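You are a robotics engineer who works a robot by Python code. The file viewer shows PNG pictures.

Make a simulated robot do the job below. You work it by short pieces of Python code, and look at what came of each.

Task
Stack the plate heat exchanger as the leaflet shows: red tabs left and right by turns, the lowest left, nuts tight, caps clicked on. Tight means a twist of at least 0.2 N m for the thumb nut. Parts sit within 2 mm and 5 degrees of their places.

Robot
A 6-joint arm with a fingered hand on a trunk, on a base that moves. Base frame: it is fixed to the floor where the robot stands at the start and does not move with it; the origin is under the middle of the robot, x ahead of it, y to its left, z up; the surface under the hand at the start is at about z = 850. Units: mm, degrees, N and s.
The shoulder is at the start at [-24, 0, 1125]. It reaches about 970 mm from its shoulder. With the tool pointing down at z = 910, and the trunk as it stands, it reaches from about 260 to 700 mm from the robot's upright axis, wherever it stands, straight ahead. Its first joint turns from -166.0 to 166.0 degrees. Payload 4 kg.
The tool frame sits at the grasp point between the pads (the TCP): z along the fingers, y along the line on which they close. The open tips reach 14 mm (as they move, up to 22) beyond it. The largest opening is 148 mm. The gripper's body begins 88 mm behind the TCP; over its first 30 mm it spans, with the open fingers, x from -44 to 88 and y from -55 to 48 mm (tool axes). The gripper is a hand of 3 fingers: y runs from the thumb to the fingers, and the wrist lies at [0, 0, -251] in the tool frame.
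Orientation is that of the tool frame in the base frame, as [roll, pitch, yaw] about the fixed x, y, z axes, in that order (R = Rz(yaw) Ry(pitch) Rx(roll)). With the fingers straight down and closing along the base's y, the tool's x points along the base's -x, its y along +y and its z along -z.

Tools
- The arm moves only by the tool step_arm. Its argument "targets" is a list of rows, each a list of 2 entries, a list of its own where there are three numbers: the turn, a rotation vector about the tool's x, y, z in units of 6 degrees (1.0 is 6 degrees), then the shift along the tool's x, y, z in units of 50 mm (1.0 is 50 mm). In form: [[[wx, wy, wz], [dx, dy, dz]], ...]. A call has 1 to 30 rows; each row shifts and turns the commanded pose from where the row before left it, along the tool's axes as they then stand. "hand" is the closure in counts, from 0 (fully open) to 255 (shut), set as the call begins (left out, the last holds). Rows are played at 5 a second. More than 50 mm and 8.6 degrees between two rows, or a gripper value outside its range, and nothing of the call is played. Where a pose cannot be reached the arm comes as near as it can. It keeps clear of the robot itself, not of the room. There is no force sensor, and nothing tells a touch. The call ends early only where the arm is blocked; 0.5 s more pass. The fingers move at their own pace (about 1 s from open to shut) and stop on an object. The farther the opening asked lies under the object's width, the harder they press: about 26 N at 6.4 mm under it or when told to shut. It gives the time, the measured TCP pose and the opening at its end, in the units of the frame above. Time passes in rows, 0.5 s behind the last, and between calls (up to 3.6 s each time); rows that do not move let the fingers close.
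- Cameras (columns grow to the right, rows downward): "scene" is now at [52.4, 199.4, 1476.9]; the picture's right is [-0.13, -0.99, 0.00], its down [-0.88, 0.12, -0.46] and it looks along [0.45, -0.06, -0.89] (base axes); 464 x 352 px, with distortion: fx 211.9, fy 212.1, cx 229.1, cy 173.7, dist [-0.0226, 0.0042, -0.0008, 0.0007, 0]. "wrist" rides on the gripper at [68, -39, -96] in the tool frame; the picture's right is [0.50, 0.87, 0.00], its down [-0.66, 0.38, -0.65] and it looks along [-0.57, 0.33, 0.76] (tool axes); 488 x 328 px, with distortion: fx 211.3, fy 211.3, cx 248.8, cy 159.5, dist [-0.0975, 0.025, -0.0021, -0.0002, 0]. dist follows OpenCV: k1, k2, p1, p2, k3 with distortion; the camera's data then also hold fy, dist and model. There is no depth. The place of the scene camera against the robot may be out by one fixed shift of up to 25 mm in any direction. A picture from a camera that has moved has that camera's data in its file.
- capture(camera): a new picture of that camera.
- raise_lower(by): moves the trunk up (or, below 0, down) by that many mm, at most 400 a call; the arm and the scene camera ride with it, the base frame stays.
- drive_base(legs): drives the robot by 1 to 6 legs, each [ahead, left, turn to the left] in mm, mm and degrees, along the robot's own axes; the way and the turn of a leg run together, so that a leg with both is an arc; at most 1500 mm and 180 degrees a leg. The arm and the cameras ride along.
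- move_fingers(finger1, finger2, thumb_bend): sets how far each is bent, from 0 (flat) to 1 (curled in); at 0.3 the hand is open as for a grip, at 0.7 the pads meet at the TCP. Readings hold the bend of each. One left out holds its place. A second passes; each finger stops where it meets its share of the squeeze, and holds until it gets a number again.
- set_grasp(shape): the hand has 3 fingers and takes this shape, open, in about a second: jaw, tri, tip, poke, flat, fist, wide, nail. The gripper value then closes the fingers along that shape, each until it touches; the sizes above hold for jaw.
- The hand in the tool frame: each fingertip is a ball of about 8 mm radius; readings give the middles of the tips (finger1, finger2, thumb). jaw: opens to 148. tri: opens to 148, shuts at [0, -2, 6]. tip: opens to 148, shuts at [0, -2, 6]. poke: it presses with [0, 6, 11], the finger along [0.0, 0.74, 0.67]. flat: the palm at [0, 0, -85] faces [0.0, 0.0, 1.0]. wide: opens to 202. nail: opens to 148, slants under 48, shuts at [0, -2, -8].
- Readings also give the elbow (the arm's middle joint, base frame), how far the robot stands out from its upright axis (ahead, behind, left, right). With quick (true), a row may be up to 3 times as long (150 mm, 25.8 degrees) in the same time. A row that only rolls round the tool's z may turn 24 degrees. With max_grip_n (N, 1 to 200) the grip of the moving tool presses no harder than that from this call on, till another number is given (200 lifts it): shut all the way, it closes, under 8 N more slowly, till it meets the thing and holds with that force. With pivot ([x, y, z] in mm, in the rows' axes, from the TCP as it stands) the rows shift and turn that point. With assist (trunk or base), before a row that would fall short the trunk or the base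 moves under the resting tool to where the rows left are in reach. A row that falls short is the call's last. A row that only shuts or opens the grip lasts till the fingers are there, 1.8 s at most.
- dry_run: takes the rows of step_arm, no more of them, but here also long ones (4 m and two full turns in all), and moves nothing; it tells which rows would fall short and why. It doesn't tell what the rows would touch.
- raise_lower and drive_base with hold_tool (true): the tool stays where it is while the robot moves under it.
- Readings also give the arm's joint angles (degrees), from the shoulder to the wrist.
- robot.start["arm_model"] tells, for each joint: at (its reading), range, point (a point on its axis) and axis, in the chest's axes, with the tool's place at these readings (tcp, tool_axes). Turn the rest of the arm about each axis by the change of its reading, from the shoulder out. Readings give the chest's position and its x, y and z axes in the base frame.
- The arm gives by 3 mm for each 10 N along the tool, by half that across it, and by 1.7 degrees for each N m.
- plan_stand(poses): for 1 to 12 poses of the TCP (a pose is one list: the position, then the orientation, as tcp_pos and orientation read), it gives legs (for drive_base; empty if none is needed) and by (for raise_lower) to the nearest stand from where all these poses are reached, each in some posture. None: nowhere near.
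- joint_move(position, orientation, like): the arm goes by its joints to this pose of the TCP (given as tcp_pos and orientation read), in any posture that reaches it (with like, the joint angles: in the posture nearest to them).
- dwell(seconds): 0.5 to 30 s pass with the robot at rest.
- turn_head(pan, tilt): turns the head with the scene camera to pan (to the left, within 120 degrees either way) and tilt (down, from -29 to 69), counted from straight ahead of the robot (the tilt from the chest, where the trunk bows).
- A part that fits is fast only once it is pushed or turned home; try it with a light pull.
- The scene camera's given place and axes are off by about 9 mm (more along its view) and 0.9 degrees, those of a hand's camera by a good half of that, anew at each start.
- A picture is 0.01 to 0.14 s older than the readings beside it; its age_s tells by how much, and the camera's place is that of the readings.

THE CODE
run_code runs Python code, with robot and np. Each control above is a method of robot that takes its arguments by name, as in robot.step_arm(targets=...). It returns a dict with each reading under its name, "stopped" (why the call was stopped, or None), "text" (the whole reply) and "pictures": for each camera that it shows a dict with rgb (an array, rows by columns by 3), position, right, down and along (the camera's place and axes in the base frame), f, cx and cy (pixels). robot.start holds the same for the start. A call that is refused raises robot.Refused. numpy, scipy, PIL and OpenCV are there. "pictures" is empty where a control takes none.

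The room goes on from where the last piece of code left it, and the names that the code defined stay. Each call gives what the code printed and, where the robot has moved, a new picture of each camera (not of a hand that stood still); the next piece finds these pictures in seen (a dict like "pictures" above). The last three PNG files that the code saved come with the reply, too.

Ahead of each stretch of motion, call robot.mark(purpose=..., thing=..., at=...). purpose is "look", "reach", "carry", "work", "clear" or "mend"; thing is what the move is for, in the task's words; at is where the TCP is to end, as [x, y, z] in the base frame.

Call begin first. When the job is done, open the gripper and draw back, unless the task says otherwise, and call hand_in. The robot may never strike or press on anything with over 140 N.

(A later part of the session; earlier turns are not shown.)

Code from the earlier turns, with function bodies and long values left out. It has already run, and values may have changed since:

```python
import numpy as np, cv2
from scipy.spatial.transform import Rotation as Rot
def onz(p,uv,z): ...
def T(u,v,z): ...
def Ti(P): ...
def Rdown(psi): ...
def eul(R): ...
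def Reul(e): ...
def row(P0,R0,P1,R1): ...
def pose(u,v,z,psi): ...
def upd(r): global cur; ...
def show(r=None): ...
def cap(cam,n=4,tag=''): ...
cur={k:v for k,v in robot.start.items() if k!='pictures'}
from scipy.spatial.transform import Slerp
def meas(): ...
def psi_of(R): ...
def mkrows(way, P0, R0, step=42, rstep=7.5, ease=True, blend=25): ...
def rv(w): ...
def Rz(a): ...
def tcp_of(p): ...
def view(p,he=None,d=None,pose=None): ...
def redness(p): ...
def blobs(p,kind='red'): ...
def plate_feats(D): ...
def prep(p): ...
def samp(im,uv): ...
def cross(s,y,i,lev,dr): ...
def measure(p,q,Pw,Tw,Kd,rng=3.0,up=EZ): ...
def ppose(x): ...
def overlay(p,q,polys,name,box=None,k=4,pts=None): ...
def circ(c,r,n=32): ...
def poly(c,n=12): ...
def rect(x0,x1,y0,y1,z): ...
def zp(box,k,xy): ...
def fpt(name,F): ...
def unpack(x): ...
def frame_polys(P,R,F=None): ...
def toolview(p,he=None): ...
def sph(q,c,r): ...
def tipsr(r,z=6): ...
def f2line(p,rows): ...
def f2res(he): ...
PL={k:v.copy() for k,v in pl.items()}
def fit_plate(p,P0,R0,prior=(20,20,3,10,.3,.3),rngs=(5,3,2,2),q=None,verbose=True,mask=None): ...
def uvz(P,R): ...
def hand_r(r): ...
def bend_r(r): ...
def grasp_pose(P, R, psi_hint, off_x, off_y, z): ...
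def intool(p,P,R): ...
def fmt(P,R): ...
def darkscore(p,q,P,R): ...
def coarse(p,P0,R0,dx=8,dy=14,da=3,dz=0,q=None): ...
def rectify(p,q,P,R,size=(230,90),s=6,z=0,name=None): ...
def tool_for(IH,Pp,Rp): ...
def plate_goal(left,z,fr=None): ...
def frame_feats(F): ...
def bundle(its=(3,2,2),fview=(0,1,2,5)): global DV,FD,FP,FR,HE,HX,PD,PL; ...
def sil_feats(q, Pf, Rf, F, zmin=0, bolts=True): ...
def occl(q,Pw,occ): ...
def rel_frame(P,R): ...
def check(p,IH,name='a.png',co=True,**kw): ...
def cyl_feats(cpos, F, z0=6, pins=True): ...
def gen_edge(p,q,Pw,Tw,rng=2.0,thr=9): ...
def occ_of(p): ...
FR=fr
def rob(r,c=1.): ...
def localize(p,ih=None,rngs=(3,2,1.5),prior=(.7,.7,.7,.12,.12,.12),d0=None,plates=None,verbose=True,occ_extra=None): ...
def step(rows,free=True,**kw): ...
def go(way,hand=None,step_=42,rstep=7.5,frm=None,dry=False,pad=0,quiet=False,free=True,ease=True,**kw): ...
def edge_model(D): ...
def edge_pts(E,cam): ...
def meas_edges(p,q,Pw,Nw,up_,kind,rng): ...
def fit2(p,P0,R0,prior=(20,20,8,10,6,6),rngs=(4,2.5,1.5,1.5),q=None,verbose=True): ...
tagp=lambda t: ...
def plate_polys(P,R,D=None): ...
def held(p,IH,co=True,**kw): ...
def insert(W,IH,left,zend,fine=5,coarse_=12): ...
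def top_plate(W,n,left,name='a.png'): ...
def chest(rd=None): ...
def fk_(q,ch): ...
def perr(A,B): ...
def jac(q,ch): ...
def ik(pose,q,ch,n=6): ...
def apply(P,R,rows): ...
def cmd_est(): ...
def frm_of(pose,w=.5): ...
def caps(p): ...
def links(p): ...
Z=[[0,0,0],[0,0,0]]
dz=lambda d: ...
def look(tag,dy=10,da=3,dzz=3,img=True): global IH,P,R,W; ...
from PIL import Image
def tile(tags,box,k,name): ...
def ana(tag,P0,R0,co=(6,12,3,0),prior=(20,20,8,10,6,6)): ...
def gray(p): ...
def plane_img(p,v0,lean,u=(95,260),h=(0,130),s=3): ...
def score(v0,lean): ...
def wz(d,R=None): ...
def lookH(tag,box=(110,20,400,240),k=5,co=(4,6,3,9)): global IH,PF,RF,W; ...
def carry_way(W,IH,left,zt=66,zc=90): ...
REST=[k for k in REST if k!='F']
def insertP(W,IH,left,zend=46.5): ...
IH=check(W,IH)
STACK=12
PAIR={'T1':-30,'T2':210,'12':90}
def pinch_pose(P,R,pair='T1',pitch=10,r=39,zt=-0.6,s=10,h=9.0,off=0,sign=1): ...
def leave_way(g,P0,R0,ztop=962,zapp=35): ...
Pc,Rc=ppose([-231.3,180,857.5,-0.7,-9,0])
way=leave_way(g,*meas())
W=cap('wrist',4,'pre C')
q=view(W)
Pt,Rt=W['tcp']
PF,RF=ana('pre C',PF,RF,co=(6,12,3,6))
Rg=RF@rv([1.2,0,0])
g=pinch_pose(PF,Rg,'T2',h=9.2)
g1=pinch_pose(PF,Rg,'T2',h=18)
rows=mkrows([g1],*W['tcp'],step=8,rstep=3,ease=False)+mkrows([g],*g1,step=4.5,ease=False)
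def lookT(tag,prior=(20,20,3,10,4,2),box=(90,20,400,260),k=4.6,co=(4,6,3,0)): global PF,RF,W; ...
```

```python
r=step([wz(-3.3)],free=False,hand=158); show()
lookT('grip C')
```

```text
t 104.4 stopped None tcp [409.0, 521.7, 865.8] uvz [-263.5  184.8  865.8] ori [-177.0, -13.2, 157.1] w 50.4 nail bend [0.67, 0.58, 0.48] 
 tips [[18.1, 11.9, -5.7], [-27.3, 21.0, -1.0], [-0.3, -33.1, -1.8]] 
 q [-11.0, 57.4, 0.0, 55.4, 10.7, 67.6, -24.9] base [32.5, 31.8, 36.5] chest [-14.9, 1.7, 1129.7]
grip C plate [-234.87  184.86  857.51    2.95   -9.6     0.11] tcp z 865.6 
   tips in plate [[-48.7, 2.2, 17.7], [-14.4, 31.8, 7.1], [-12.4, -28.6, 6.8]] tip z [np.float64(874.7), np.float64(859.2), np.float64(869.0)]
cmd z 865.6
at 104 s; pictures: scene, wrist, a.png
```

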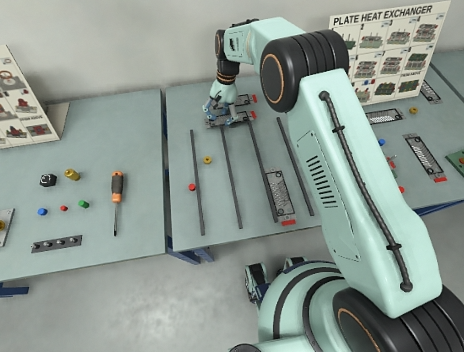

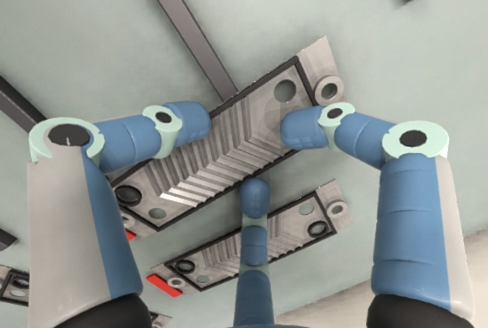

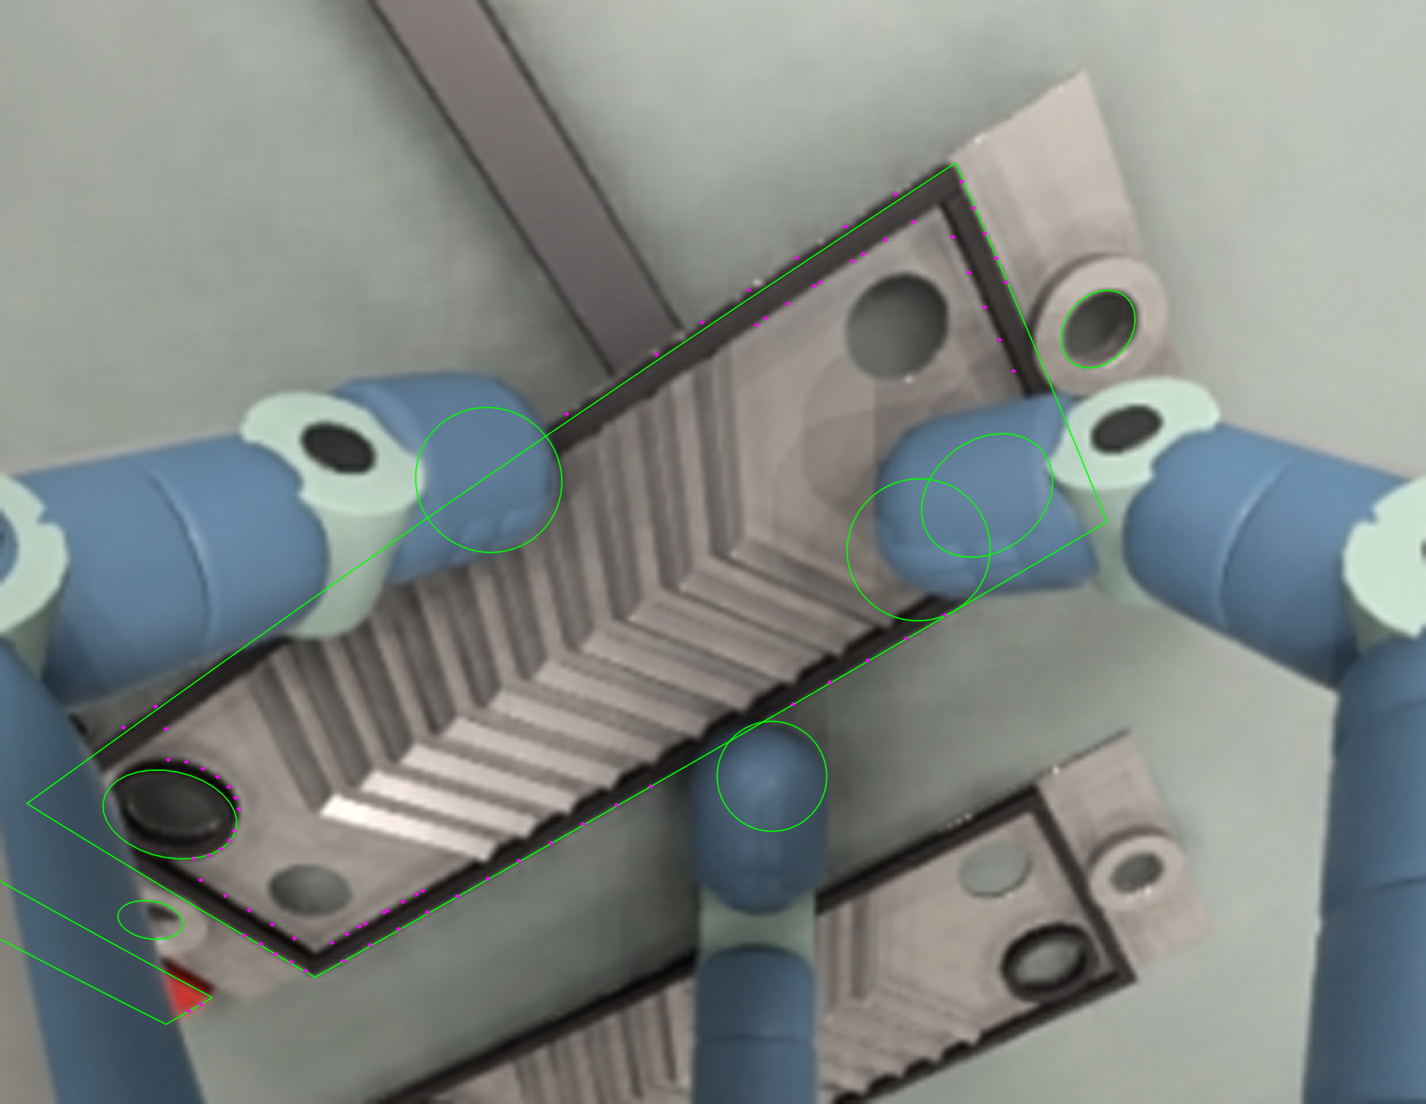

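```python
def lift_plate(pair,tag,rise=26):
    global IH
    IH=intool(W,PF,RF); P0,R0=cmd_est()
    a=RF[:,0].copy(); a[2]=0; Rl=Rz(np.degrees(np.arctan2(a[1],a[0])))
    g=pinch_pose(PF+[0,0,rise],Rl,pair,pitch=1.5,r=36.5,zt=-5,s=12.5,h=9.3); a1=(P0+RF[:,2]*9,R0)
    robot.mark(purpose='carry',thing='plate %d'%(STACK//4+1),at=[float(x) for x in g[0]])
    r=step(mkrows([a1],P0,R0,step=3.1,ease=False)+mkrows([g],*a1,step=7,rstep=4,ease=False)); show()
    IH=(g[1].T@(PF+[0,0,rise]-g[0]),g[1].T@Rl)
    lookH(tag,box=(90,20,400,260),k=4.6,co=(4,6,3,6))
lift_plate('T2','lift C')
```

```text
t 106.4 stopped None tcp [406.8, 523.5, 885.5] uvz [-266.3  184.1  885.5] ori [179.2, -1.3, 160.1] w 51.3 nail bend [0.61, 0.57, 0.46] 
 tips [[28.8, 16.6, -7.2], [-32.4, 20.4, -6.0], [1.1, -34.7, -5.9]] 
 q [-15.2, 49.3, 0.0, 67.7, -0.7, 55.4, -18.3] base [32.5, 31.8, 36.5] chest [-14.8, 1.9, 1129.7]
lift C plate [-235.8   186.78  883.85    1.53   -1.37    0.2 ] tcp z 885.4 
   tips in plate [[-63.4, -3.0, 9.3], [-13.3, 32.3, 7.8], [-13.1, -32.2, 6.2]] tip z [np.float64(893.4), np.float64(891.0), np.float64(890.9)]
lift C [('F', 102, 51.3, -19.1), ('F', 389, 64.8, -50.4), ('T', 119, 54.4, -19.4), ('T', 741, 65.8, -51.3)]
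at 106 s; pictures: scene, wrist, a.png
```

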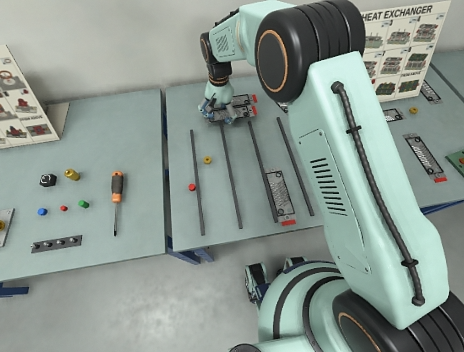

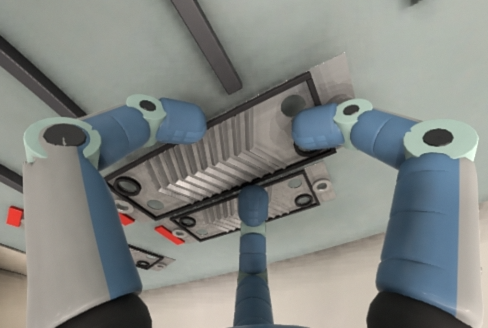

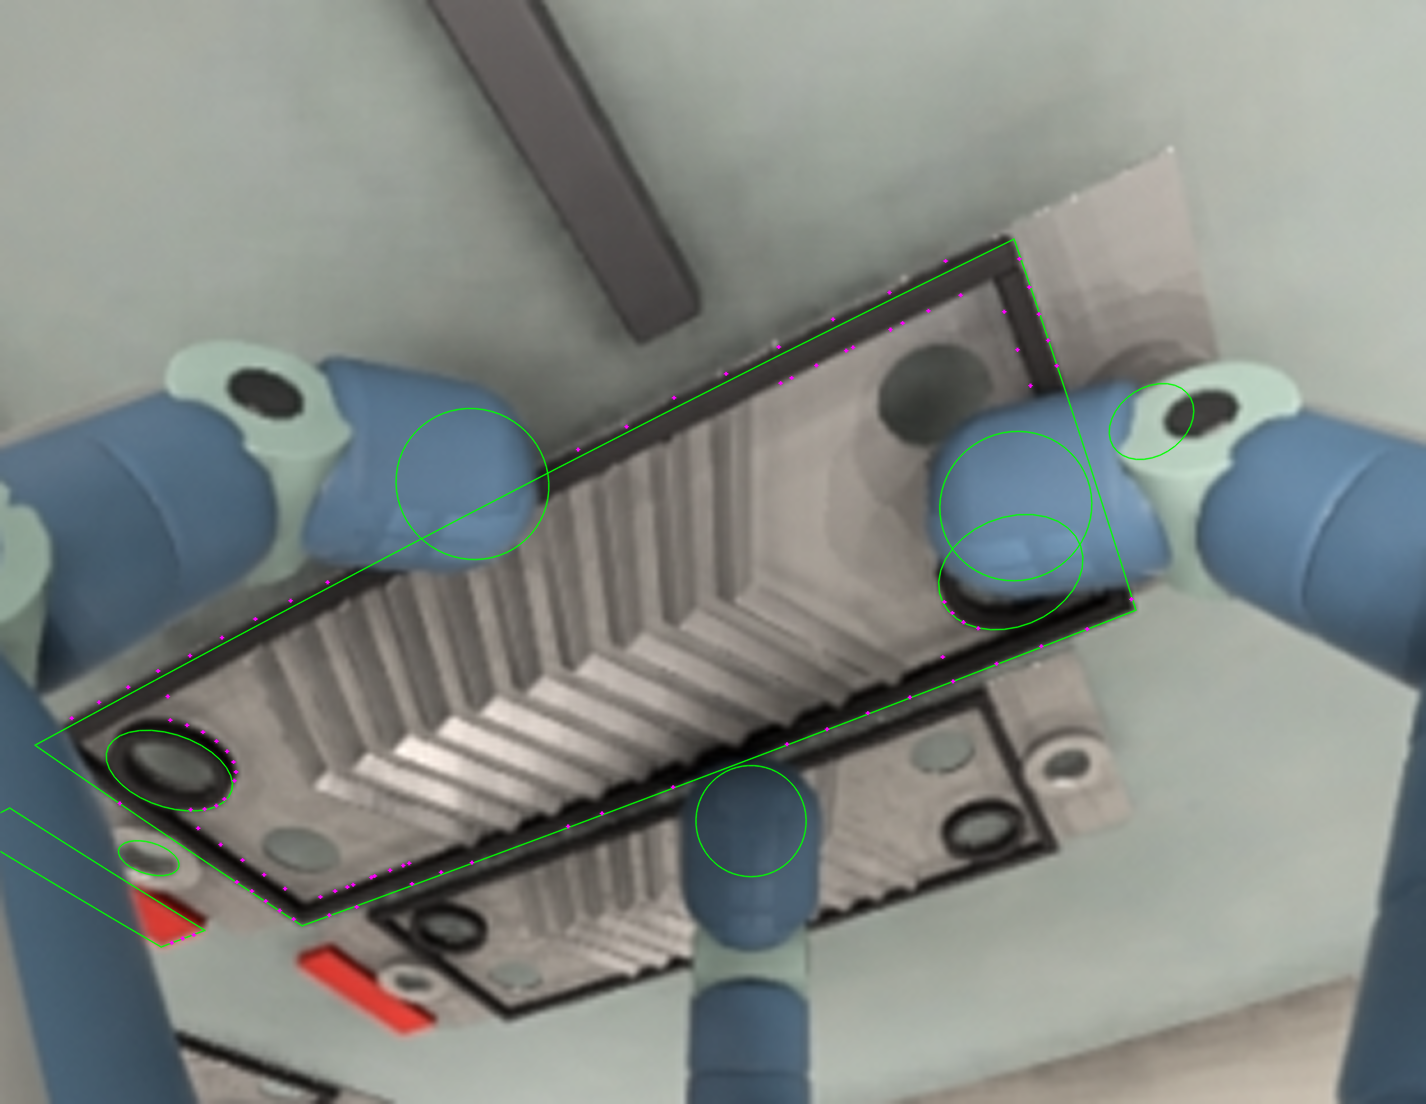

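```python
def carry_way(W,IH,left,zt=66,zc=90,f1=None):
    Pt,Rt=W['tcp']; P,R=Pt+Rt@IH[0],Rt@IH[1]; Pg,Rg=plate_goal(left,zt); sl=Slerp([0,1],Rot.from_matrix([R,Rg])); way=[]
    D=np.linalg.norm((Pg-P)[:2]); zc_=ppose(FR)[0][2]+zc
    f1=f1 or max(min(.3,45/D),1-290/D); f2=1-min(.15,22/D)
    for f,z,fr in [(f1*.3,P[2]+(zc_-P[2])*.55,f1*.2),(f1,zc_,f1),(f2,zc_,1),(1,zc_-9,1),(1,Pg[2],1)]:
        X=P+(Pg-P)*f; X[2]=z; way.append(tool_for(IH,X,sl(fr).as_matrix()))
    return way
def carry(k,left,step_=33,way=None,**kw):
    global W,IH,REST
    way=way or carry_way(W,IH,left,**kw)
    robot.mark(purpose='carry',thing='plate %d'%(STACK//4+1),at=[float(x) for x in way[-1][0]])
    rows=mkrows(way,*W['tcp'],step_,5.5); t=robot.dry_run(targets=rows[:30])['text'].split('\n')[0]; print(len(rows),t)
    if 'every row' not in t: return
    go(way,frm=W['tcp'],step=step_,rstep=5.5,hand=168,max_grip_n=8)
    REST=[x for x in REST if x!=k]
    W=cap('wrist',4,k+' at tips'); IH=check(W,IH)
carry('C',False)
```

```text
17 every row is in reach
t 110.3 stopped None tcp [415.5, 41.8, 932.7] uvz [123.6 -98.8 932.7] ori [178.3, -0.4, 159.0] w 51.2 nail bend [0.6, 0.59, 0.48] 
 tips [[28.1, 15.3, -6.0], [-29.1, 17.3, -6.0], [0.7, -33.6, -7.4]] 
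 q [34.9, 17.4, 0.0, 123.7, 11.2, 32.9, -76.7] base [32.5, 31.8, 36.5] chest [-14.9, 2.0, 1129.7]
 err uvz [-0.6  -0.16  1.12] rot [-0.06  0.1   0.03]
fit2 n 3 inl 3 med 0.0 d [ 0.02 -2.36 -0.19  0.23  0.04 -0.04] sd [1.3  4.04 7.84 2.84 5.99 5.75]
in hand [ -25.72   -9.27    1.1  -147.14    1.29   -1.26] world [150.58 -93.78 931.11  -0.95  -0.09  -0.02]
loc d [-0.08  0.1  -0.87  0.14  0.05 -0.07] sd [0.29 0.1  0.39 0.06 0.09 0.06] {'fr': (3, 0.39), 'H': (10, 0.36), 'D': (3, 0.26), 'G': (37, 0.16), 'E': (11, 0.31), 'cyl': (25, 0.24)}
plate in frame [-4.11  2.7  65.99] holes off L [-4.08  4.81 66.17] R [-4.13  0.59 65.82] roll 0.04
at 110 s; pictures: scene, wrist, a.png
```

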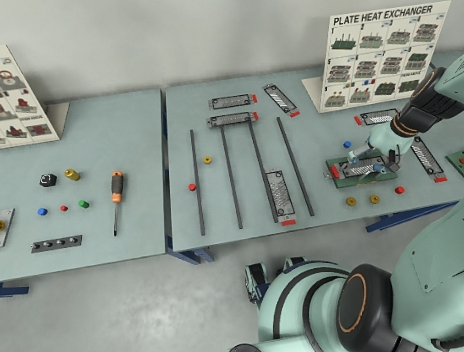

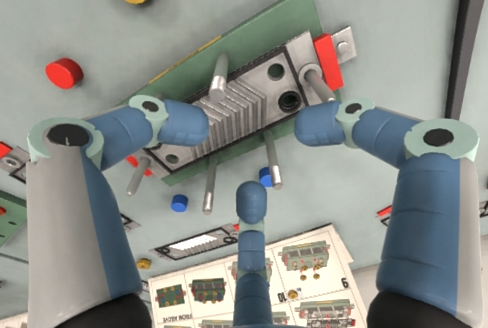

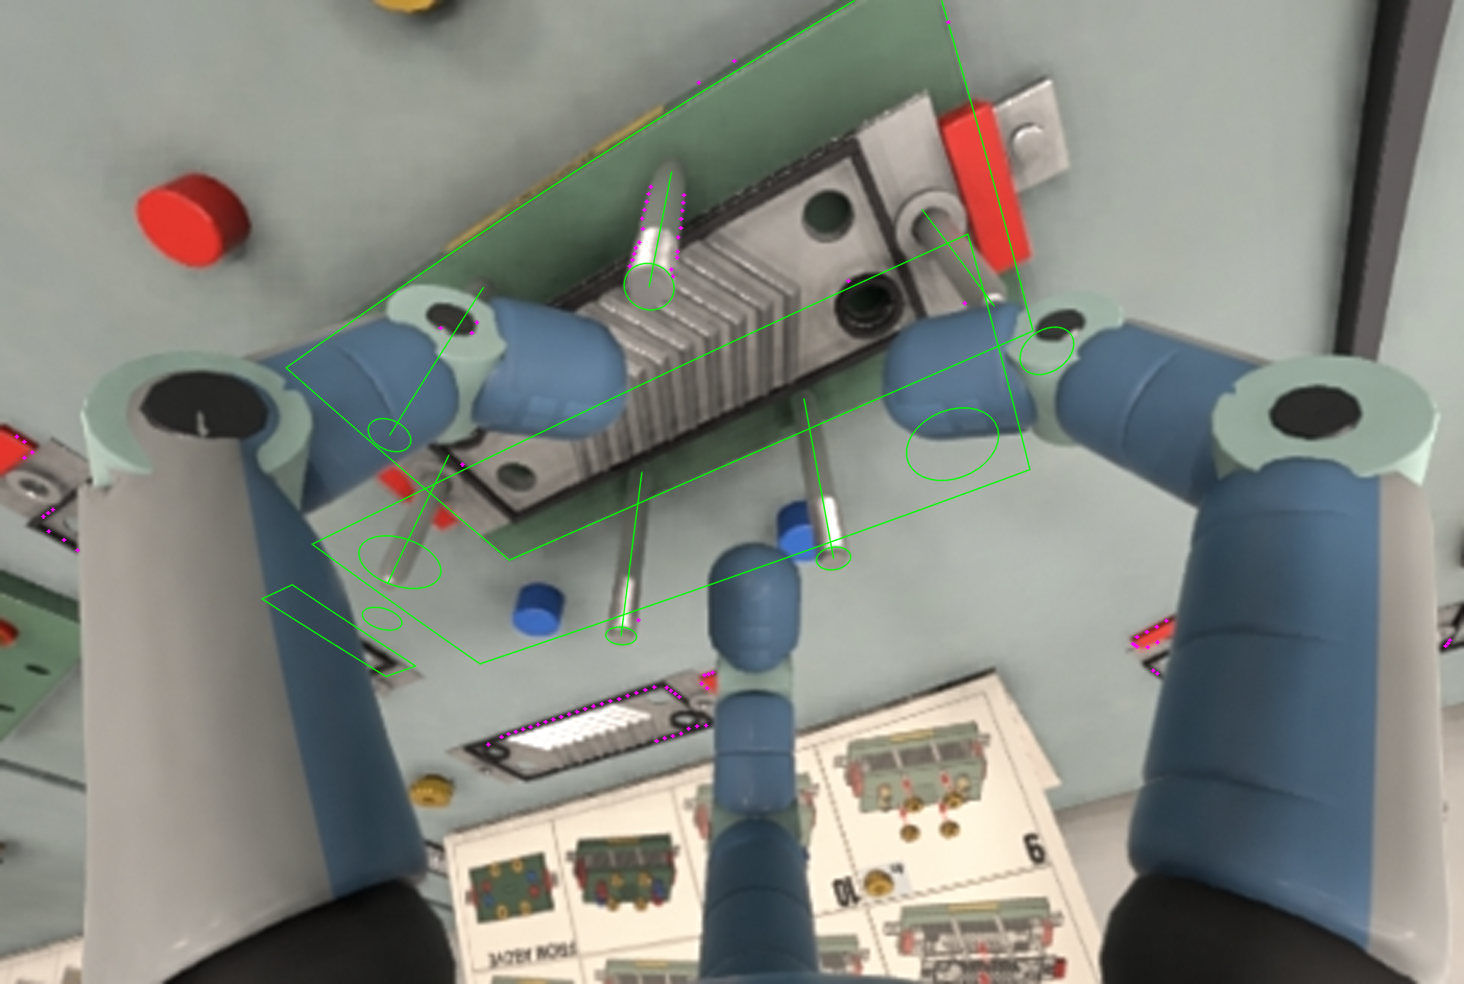

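```python
S2=cap('scene',4,'C dropped')
Image.fromarray(np.vstack([tagp('after F')['rgb'][80:140,190:290],S2['rgb'][80:140,190:290]])).resize((800,960),Image.BICUBIC).save('b.png')
Pc,Rc=ppose([-234.5,184.5,857.6,1.5,-10,0])
g=pinch_pose(Pc,Rc,'T2',h=26)
way=leave_way(g,*meas())
robot.mark(purpose='mend',thing='plate 4',at=[float(x) for x in g[0]])
go(way,hand=148,max_grip_n=200)
PF,RF=Pc,Rc
W=cap('wrist',4,'pre C2'); q=view(W); Pt,Rt=W['tcp']
PF,RF=ana('pre C2',PF,RF,co=(8,12,4.5,6)); links(W)
overlay(W,q,plate_polys(PF,RF)+[sph(q,Pt+Rt@c,8) for c in cur['fingertips']],'a.png',k=3,pts=W['m'])
```

```text
t 113.6 stopped None tcp [413.2, 520.1, 884.5] uvz [-259.7  187.2  884.5] ori [-176.1, -13.5, 156.9] w 61.6 nail bend [0.54, 0.54, 0.45] 
 tips [[33.4, 18.7, -0.9], [-34.4, 20.0, -0.1], [-0.2, -38.5, 0.1]] 
 q [-10.8, 56.7, 0.0, 53.3, 10.4, 71.1, -24.3] base [32.5, 31.8, 36.5] chest [-14.9, 1.8, 1129.7]
 err uvz [ 4.18 -1.15  0.66] rot [-0.1  -0.05 -0.25]
pre C2 plate [-228.69  183.32  857.2     0.89  -10.57   -0.28] tcp z 884.0 
   tips in plate [[-69.2, -1.3, 34.8], [-12.4, 34.1, 24.2], [-12.3, -33.6, 23.5]] tip z [np.float64(891.4), np.float64(874.7), np.float64(886.4)]
pre C2 [('F', 99, 55.6, -16.5), ('F', 375, 64.0, -49.9), ('T', 114, 50.5, -22.0), ('T', 739, 66.4, -51.7)]
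at 114 s; pictures: scene, wrist, b.png, a.png
```

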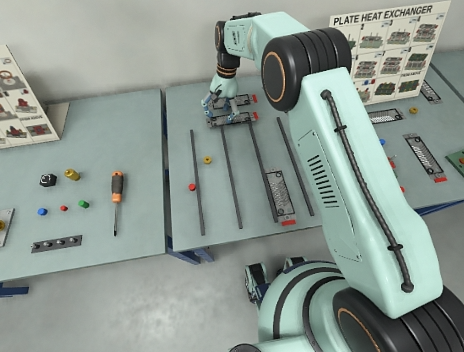

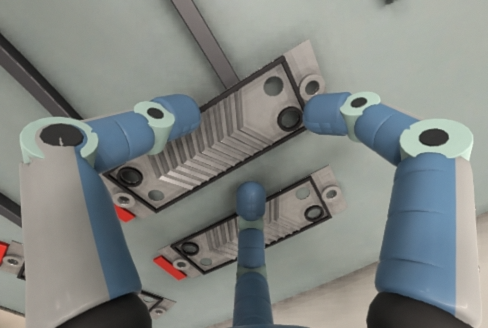

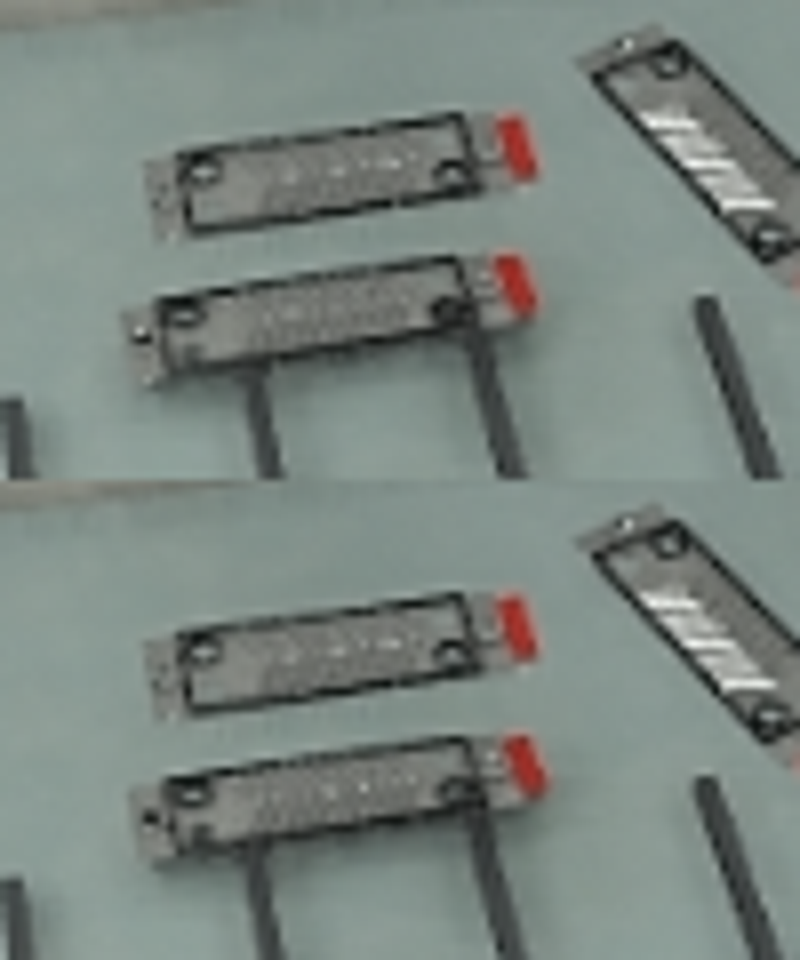

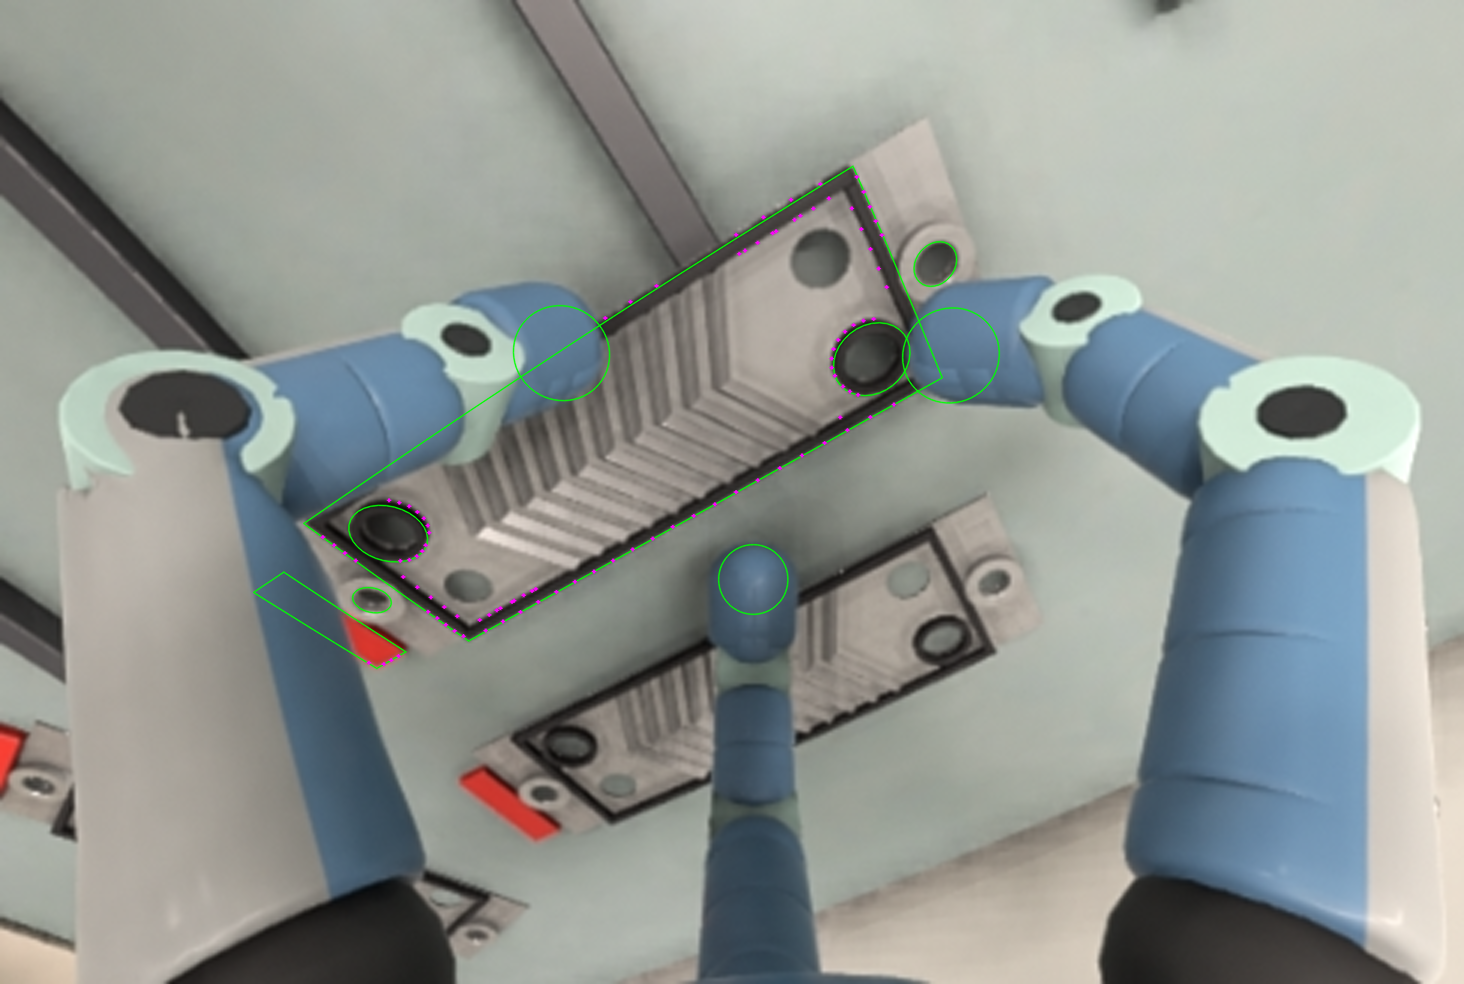

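```python
Rg=RF@rv([0.6,0,0])
g=pinch_pose(PF,Rg,'T2',h=8.3,s=9); g1=pinch_pose(PF,Rg,'T2',h=17,s=9)
robot.mark(purpose='reach',thing='plate 4',at=[float(x) for x in g[0]])
rows=mkrows([g1],*W['tcp'],step=8,rstep=3,ease=False)+mkrows([g],*g1,step=4.5,ease=False)
r=step(rows,free=False); show(); print(g[0][2])
r=step([wz(-2.4),Z],free=False,hand=195,max_grip_n=10); show()
lookT('grip C2')
```

```text
t 114.9 stopped None tcp [412.1, 518.2, 867.0] uvz [-258.9  185.2  867. ] ori [-176.5, -13.2, 157.0] w 61.5 nail bend [0.54, 0.55, 0.45] 
 tips [[33.4, 18.7, -0.9], [-32.6, 19.7, -1.2], [-0.2, -38.5, 0.1]] 
 q [-10.6, 57.6, 0.0, 54.8, 10.5, 68.6, -25.0] base [32.5, 31.8, 36.5] chest [-15.0, 1.7, 1129.8]
865.8687053166218
t 115.8 stopped None tcp [412.0, 520.0, 865.0] uvz [-260.4  186.2  865. ] ori [-176.2, -13.3, 156.8] w 47.6 nail bend [0.64, 0.58, 0.49] 
 tips [[22.4, 13.0, -6.0], [-27.5, 20.7, -2.5], [0.4, -35.7, -2.6]] 
 q [-10.6, 58.0, 0.0, 54.1, 10.5, 69.0, -24.9] base [32.5, 31.8, 36.5] chest [-15.0, 1.7, 1129.8]
grip C2 plate [-232.86  185.68  858.45    2.87   -7.67    0.76] tcp z 865.4 
   tips in plate [[-51.3, 2.2, 16.9], [-12.0, 32.2, 5.9], [-10.0, -30.7, 7.7]] tip z [np.float64(875.6), np.float64(860.2), np.float64(870.3)]
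cmd z 863.4
at 116 s; pictures: scene, wrist, a.png
```

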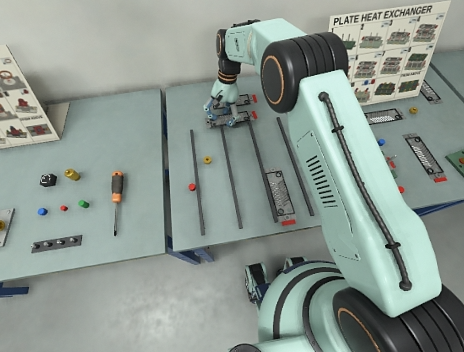

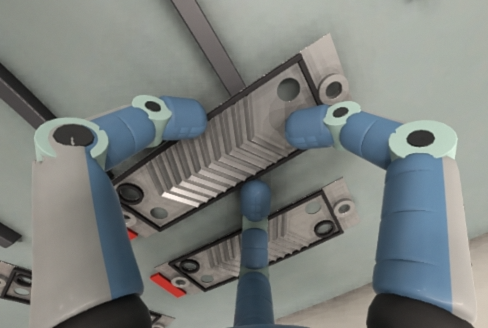

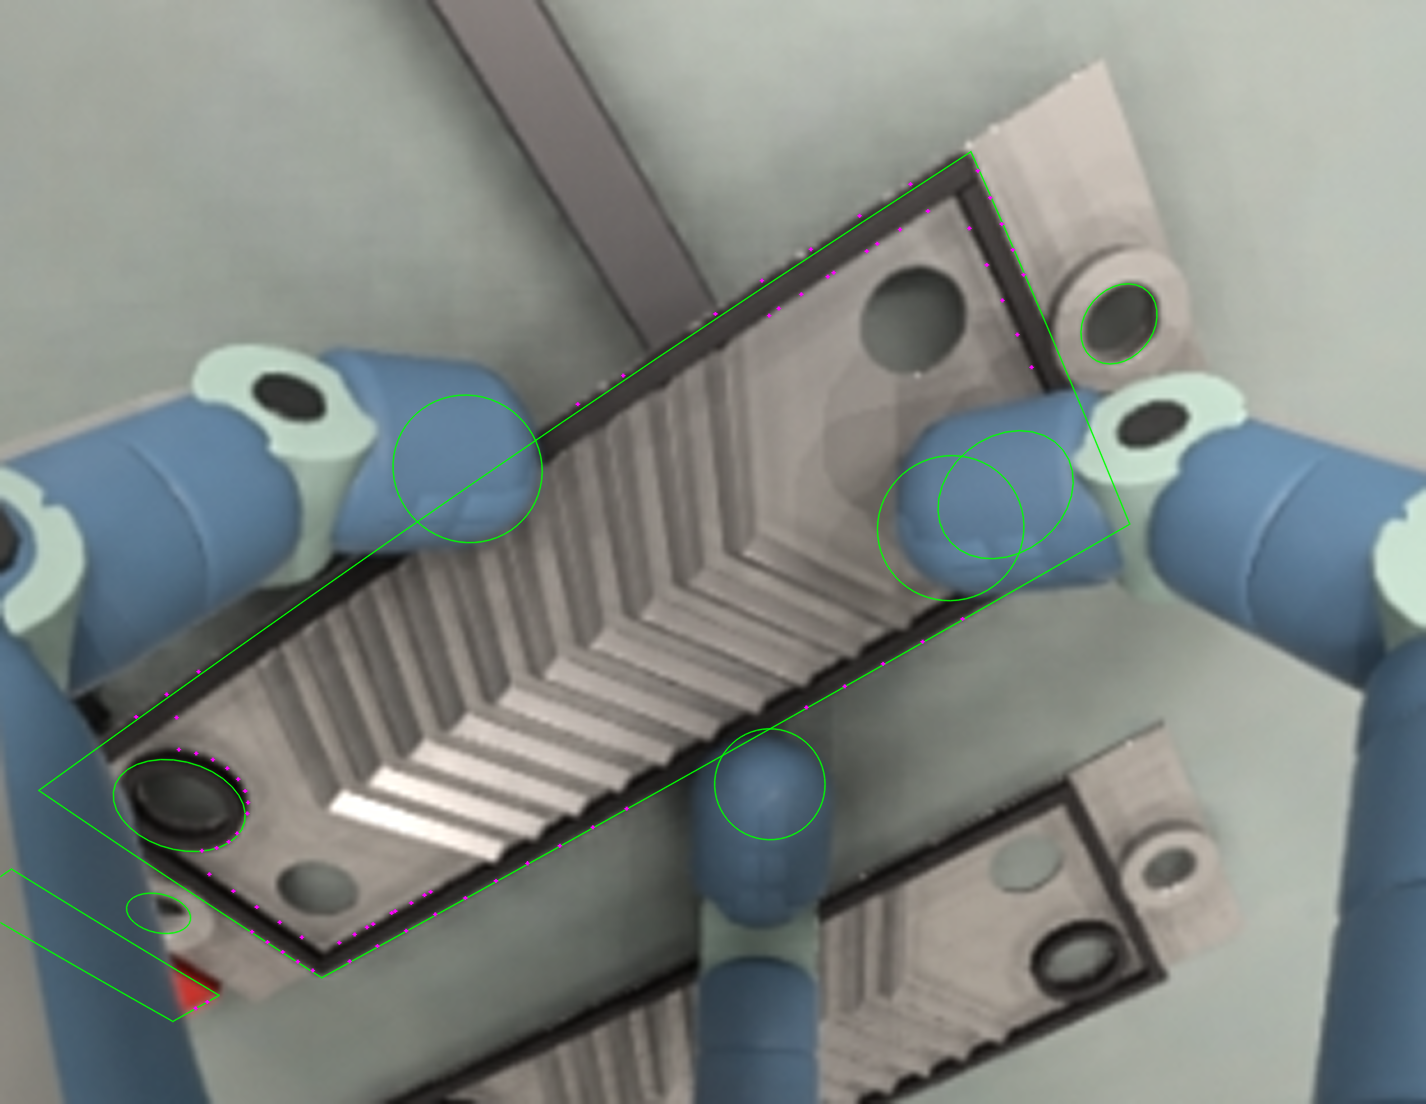

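```python
lift_plate('T2','lift C2')
```

```text
t 117.6 stopped None tcp [409.1, 522.0, 885.7] uvz [-263.7  185.1  885.7] ori [179.2, -1.5, 159.7] w 46.4 nail bend [0.7, 0.58, 0.43] 
 tips [[18.3, 10.4, -12.4], [-28.7, 21.2, -5.8], [0.4, -36.3, -5.1]] 
 q [-14.8, 49.4, 0.0, 67.5, -0.5, 55.5, -18.5] base [32.4, 31.8, 36.5] chest [-15.1, 1.8, 1129.7]
lift C2 plate [-236.01  187.82  883.77    5.33    0.03    6.72] tcp z 886.0 
   tips in plate [[-49.6, 1.2, 9.5], [-12.3, 32.4, 6.2], [-11.7, -32.0, 5.5]] tip z [np.float64(899.0), np.float64(891.4), np.float64(890.6)]
lift C2 [('F', 106, 42.1, -18.8), ('F', 338, 60.6, -47.7), ('T', 114, 56.3, -17.9)]
at 118 s; pictures: scene, wrist, a.png
```

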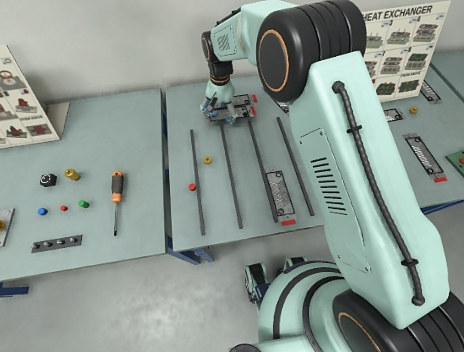

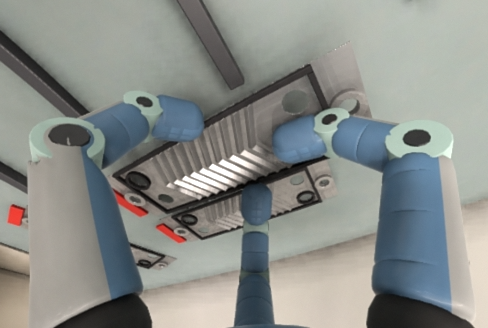

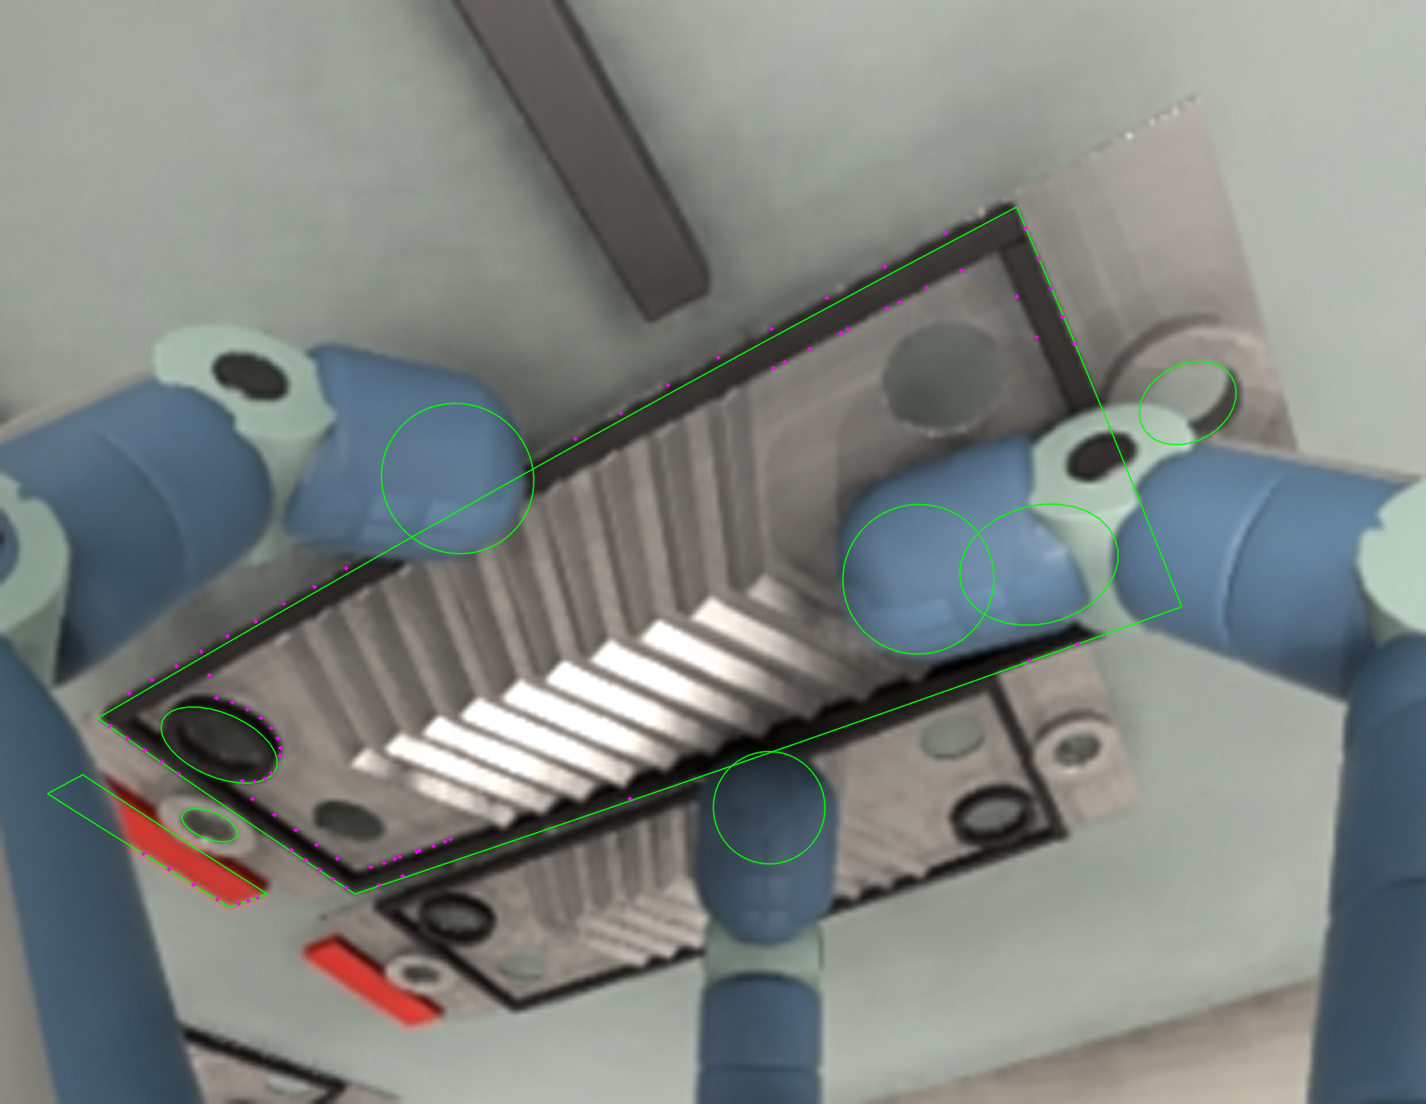

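```python
def carry(k,left,step_=33,way=None,**kw):
    global W,IH,REST
    way=way or carry_way(W,IH,left,**kw)
    robot.mark(purpose='carry',thing='plate %d'%(STACK//4+1),at=[float(x) for x in way[-1][0]])
    rows=mkrows(way,*W['tcp'],step_,5.5); t=robot.dry_run(targets=rows[:30])['text'].split('\n')[0]; print(len(rows),t)
    if 'every row' not in t: return
    go(way,frm=W['tcp'],step=step_,rstep=5.5)
    REST=[x for x in REST if x!=k]
    W=cap('wrist',4,k+' at tips'); IH=check(W,IH); links(W)
carry('C',False)
```

```text
17 every row is in reach
t 121.4 stopped None tcp [421.2, 40.6, 931.0] uvz [128. -95. 931.] ori [-177.4, 4.7, 155.3] w 46.2 nail bend [0.7, 0.58, 0.43] 
 tips [[18.2, 9.7, -12.8], [-30.3, 19.9, -5.9], [0.4, -36.3, -5.1]] 
 q [31.1, 16.8, 0.0, 124.7, -1.4, 29.2, -58.5] base [32.5, 31.8, 36.5] chest [-14.7, 2.2, 1129.7]
 err uvz [0.95 1.3  1.8 ] rot [-0.34 -0.    0.37]
fit2 n 93 inl 92 med 0.09 d [-0.   -0.29  0.76  0.01 -0.47  0.23] sd [0.05 0.08 0.13 0.06 0.13 0.09]
in hand [ -25.05  -13.75    1.96 -150.78   -0.06    6.33] world [156.36 -95.4  932.21  -1.03   0.06   0.92]
loc d [ 0.37 -0.21 -0.21  0.08 -0.   -0.05] sd [0.33 0.15 0.51 0.11 0.1  0.05] {'fr': (3, 0.23), 'H': (2, 0.25), 'G': (22, 0.12), 'E': (9, 0.21), 'cyl': (25, 0.23)}
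plate in frame [ 2.17  1.21 67.79] holes off L [ 2.22  3.4  69.18] R [ 2.13 -0.98 66.4 ] roll -0.13
C at tips [('F', 109, 42.1, -18.9), ('F', 345, 60.6, -47.7), ('T', 67, 64.0, -72.9), ('T', 111, 56.3, -17.8), ('T', 181, 70.0, -62.8), ('T', 1409, 53.9, -44.0)]
at 121 s; pictures: scene, wrist, a.png
```

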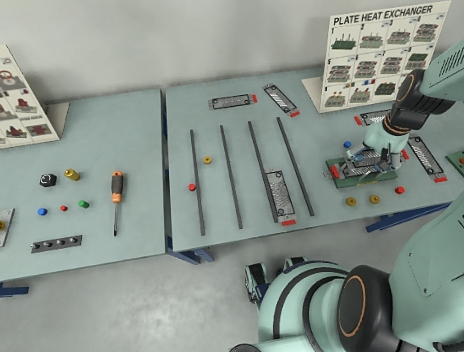

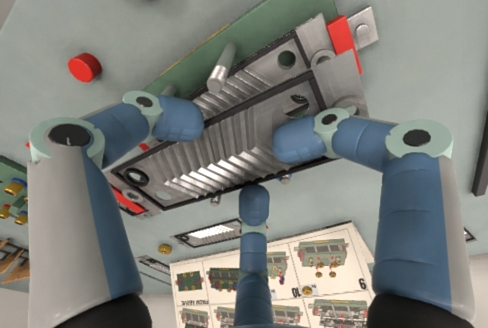

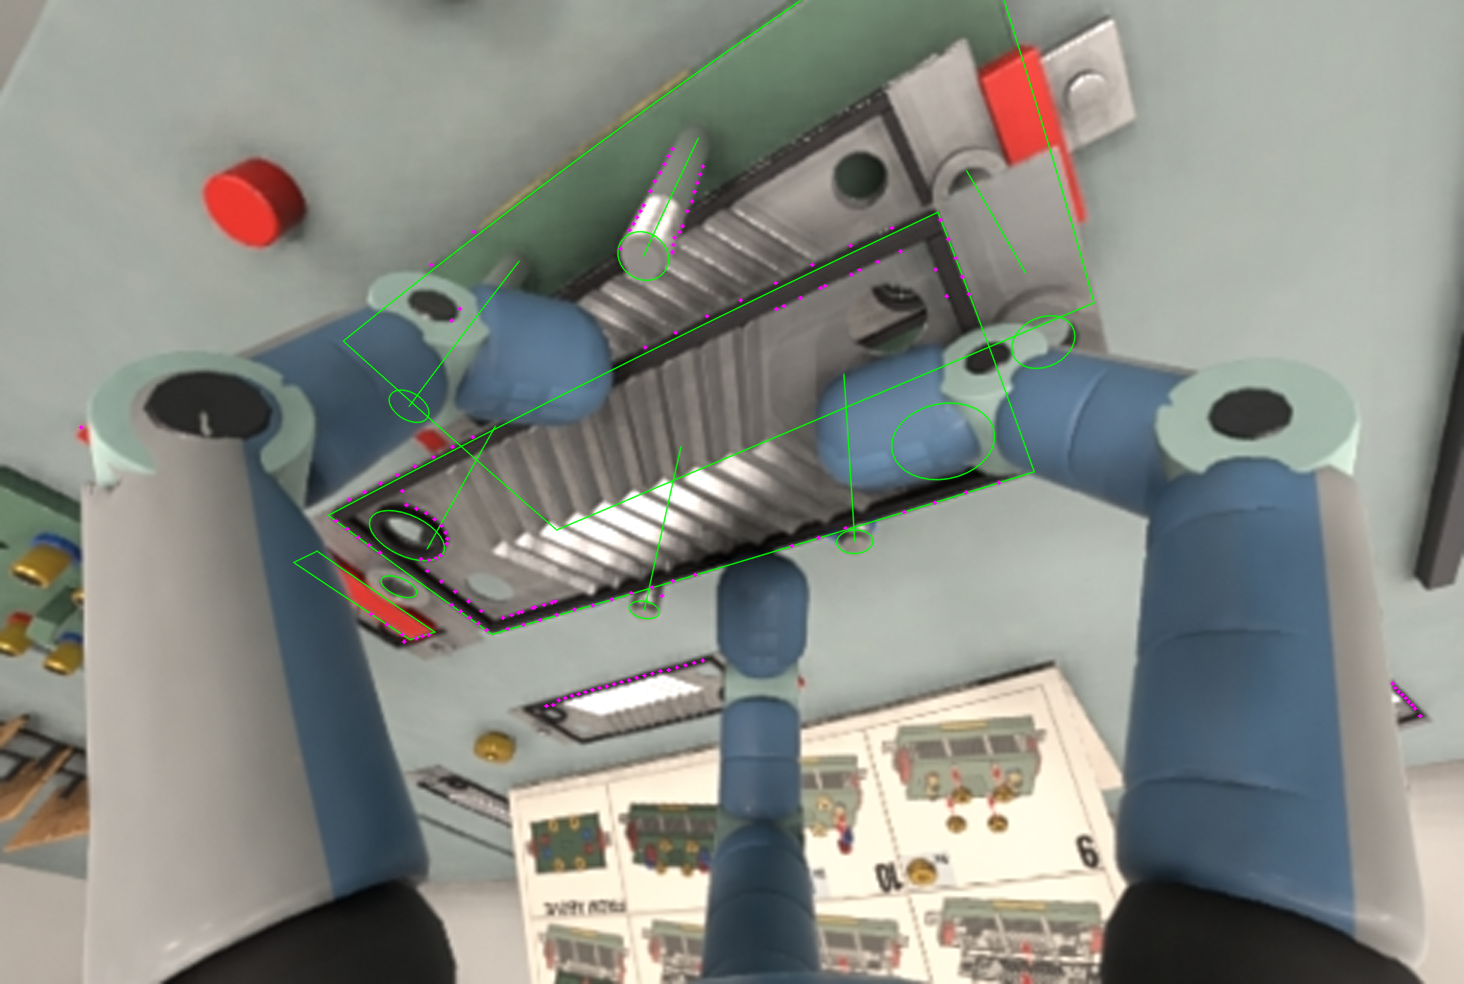

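```python
def third_chain(pair):
    i={'T1':1,'T2':0,'12':2}[pair]; t=np.array(cur['fingertips'][i]); r=np.hypot(*t[:2]); e=np.r_[t[:2]/r,0]
    # knuckles from the measured postures (tip r -> DIP, PIP)
    rr=[6,20.6,29,33]; DIP=[np.interp(r,rr,[27.9,42.1,51,52]),np.interp(r,rr,[-15,-18.9,-19,-19.1])]; PIP=[np.interp(r,rr,[48.5,60.6,64.3,65]),np.interp(r,rr,[-41.1,-47.7,-50.1,-50.5])]
    return [t,e*DIP[0]+[0,0,DIP[1]],e*PIP[0]+[0,0,PIP[1]]]
def max_depth(IH,pair,rad=9.5):
    ch=[IH[1].T@(c-IH[0]) for c in third_chain(pair)]; X=np.vstack([np.linspace(ch[0],ch[1],20),np.linspace(ch[1],ch[2],30)])
    sx=np.sign(ch[1][0])
    for d in np.arange(0,50,.5):
        pin=[(sx*81,0,d-k,min(4,2+k*.25)) for k in np.arange(0,d+.1,1.)]
        if any((np.hypot(np.maximum(np.hypot(X[:,0]-p[0],X[:,1])-p[3],0),X[:,2]-p[2])<rad).any() for p in pin): break
    print('chain in plate',np.round(ch,1).tolist(),'max pin height',d); return d
d=max_depth(IH,'T2')
insertP(W,IH,False,zend=54.4-min(d-1.5,14))
W=cap('wrist',4,'C on pins'); IH=check(W,IH)
```

```text
chain in plate [[-50.5, -0.6, 9.2], [-72.6, -1.1, 12.9], [-94.1, -1.4, 39.5]] max pin height 6.5
t 122.9 stopped None tcp [418.0, 41.5, 911.9] uvz [125.4 -97.  911.9] ori [-177.3, 5.7, 156.7] w 46.2 nail bend [0.7, 0.57, 0.43] 
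 tips [[18.2, 9.7, -12.8], [-30.3, 19.9, -5.9], [0.4, -36.3, -5.1]] 
 q [30.5, 18.8, 0.0, 126.4, -3.1, 24.7, -57.6] base [32.4, 31.8, 36.5] chest [-14.9, 1.9, 1129.7]
fit2 n 80 inl 77 med 0.07 d [ 0.06 -0.43  0.99  0.18 -0.54  0.46] sd [0.04 0.08 0.13 0.07 0.13 0.1 ]
in hand [ -25.07  -13.69    1.5  -150.73   -0.12    3.38] world [154.72 -96.35 913.78   0.31   0.55  -2.94]
loc d [-0.57 -0.43 -0.12  0.13 -0.03 -0.06] sd [0.22 0.09 0.46 0.09 0.09 0.04] {'fr': (1, 0.71), 'H': (15, 0.43), 'G': (27, 0.24), 'E': (7, 0.12), 'cyl': (38, 0.09)}
plate in frame [ 0.13 -0.63 49.43] holes off L [ 0.23 -0.3  45.4 ] R [ 0.03 -0.96 53.45] roll -0.65
at 123 s; pictures: scene, wrist, a.png
```

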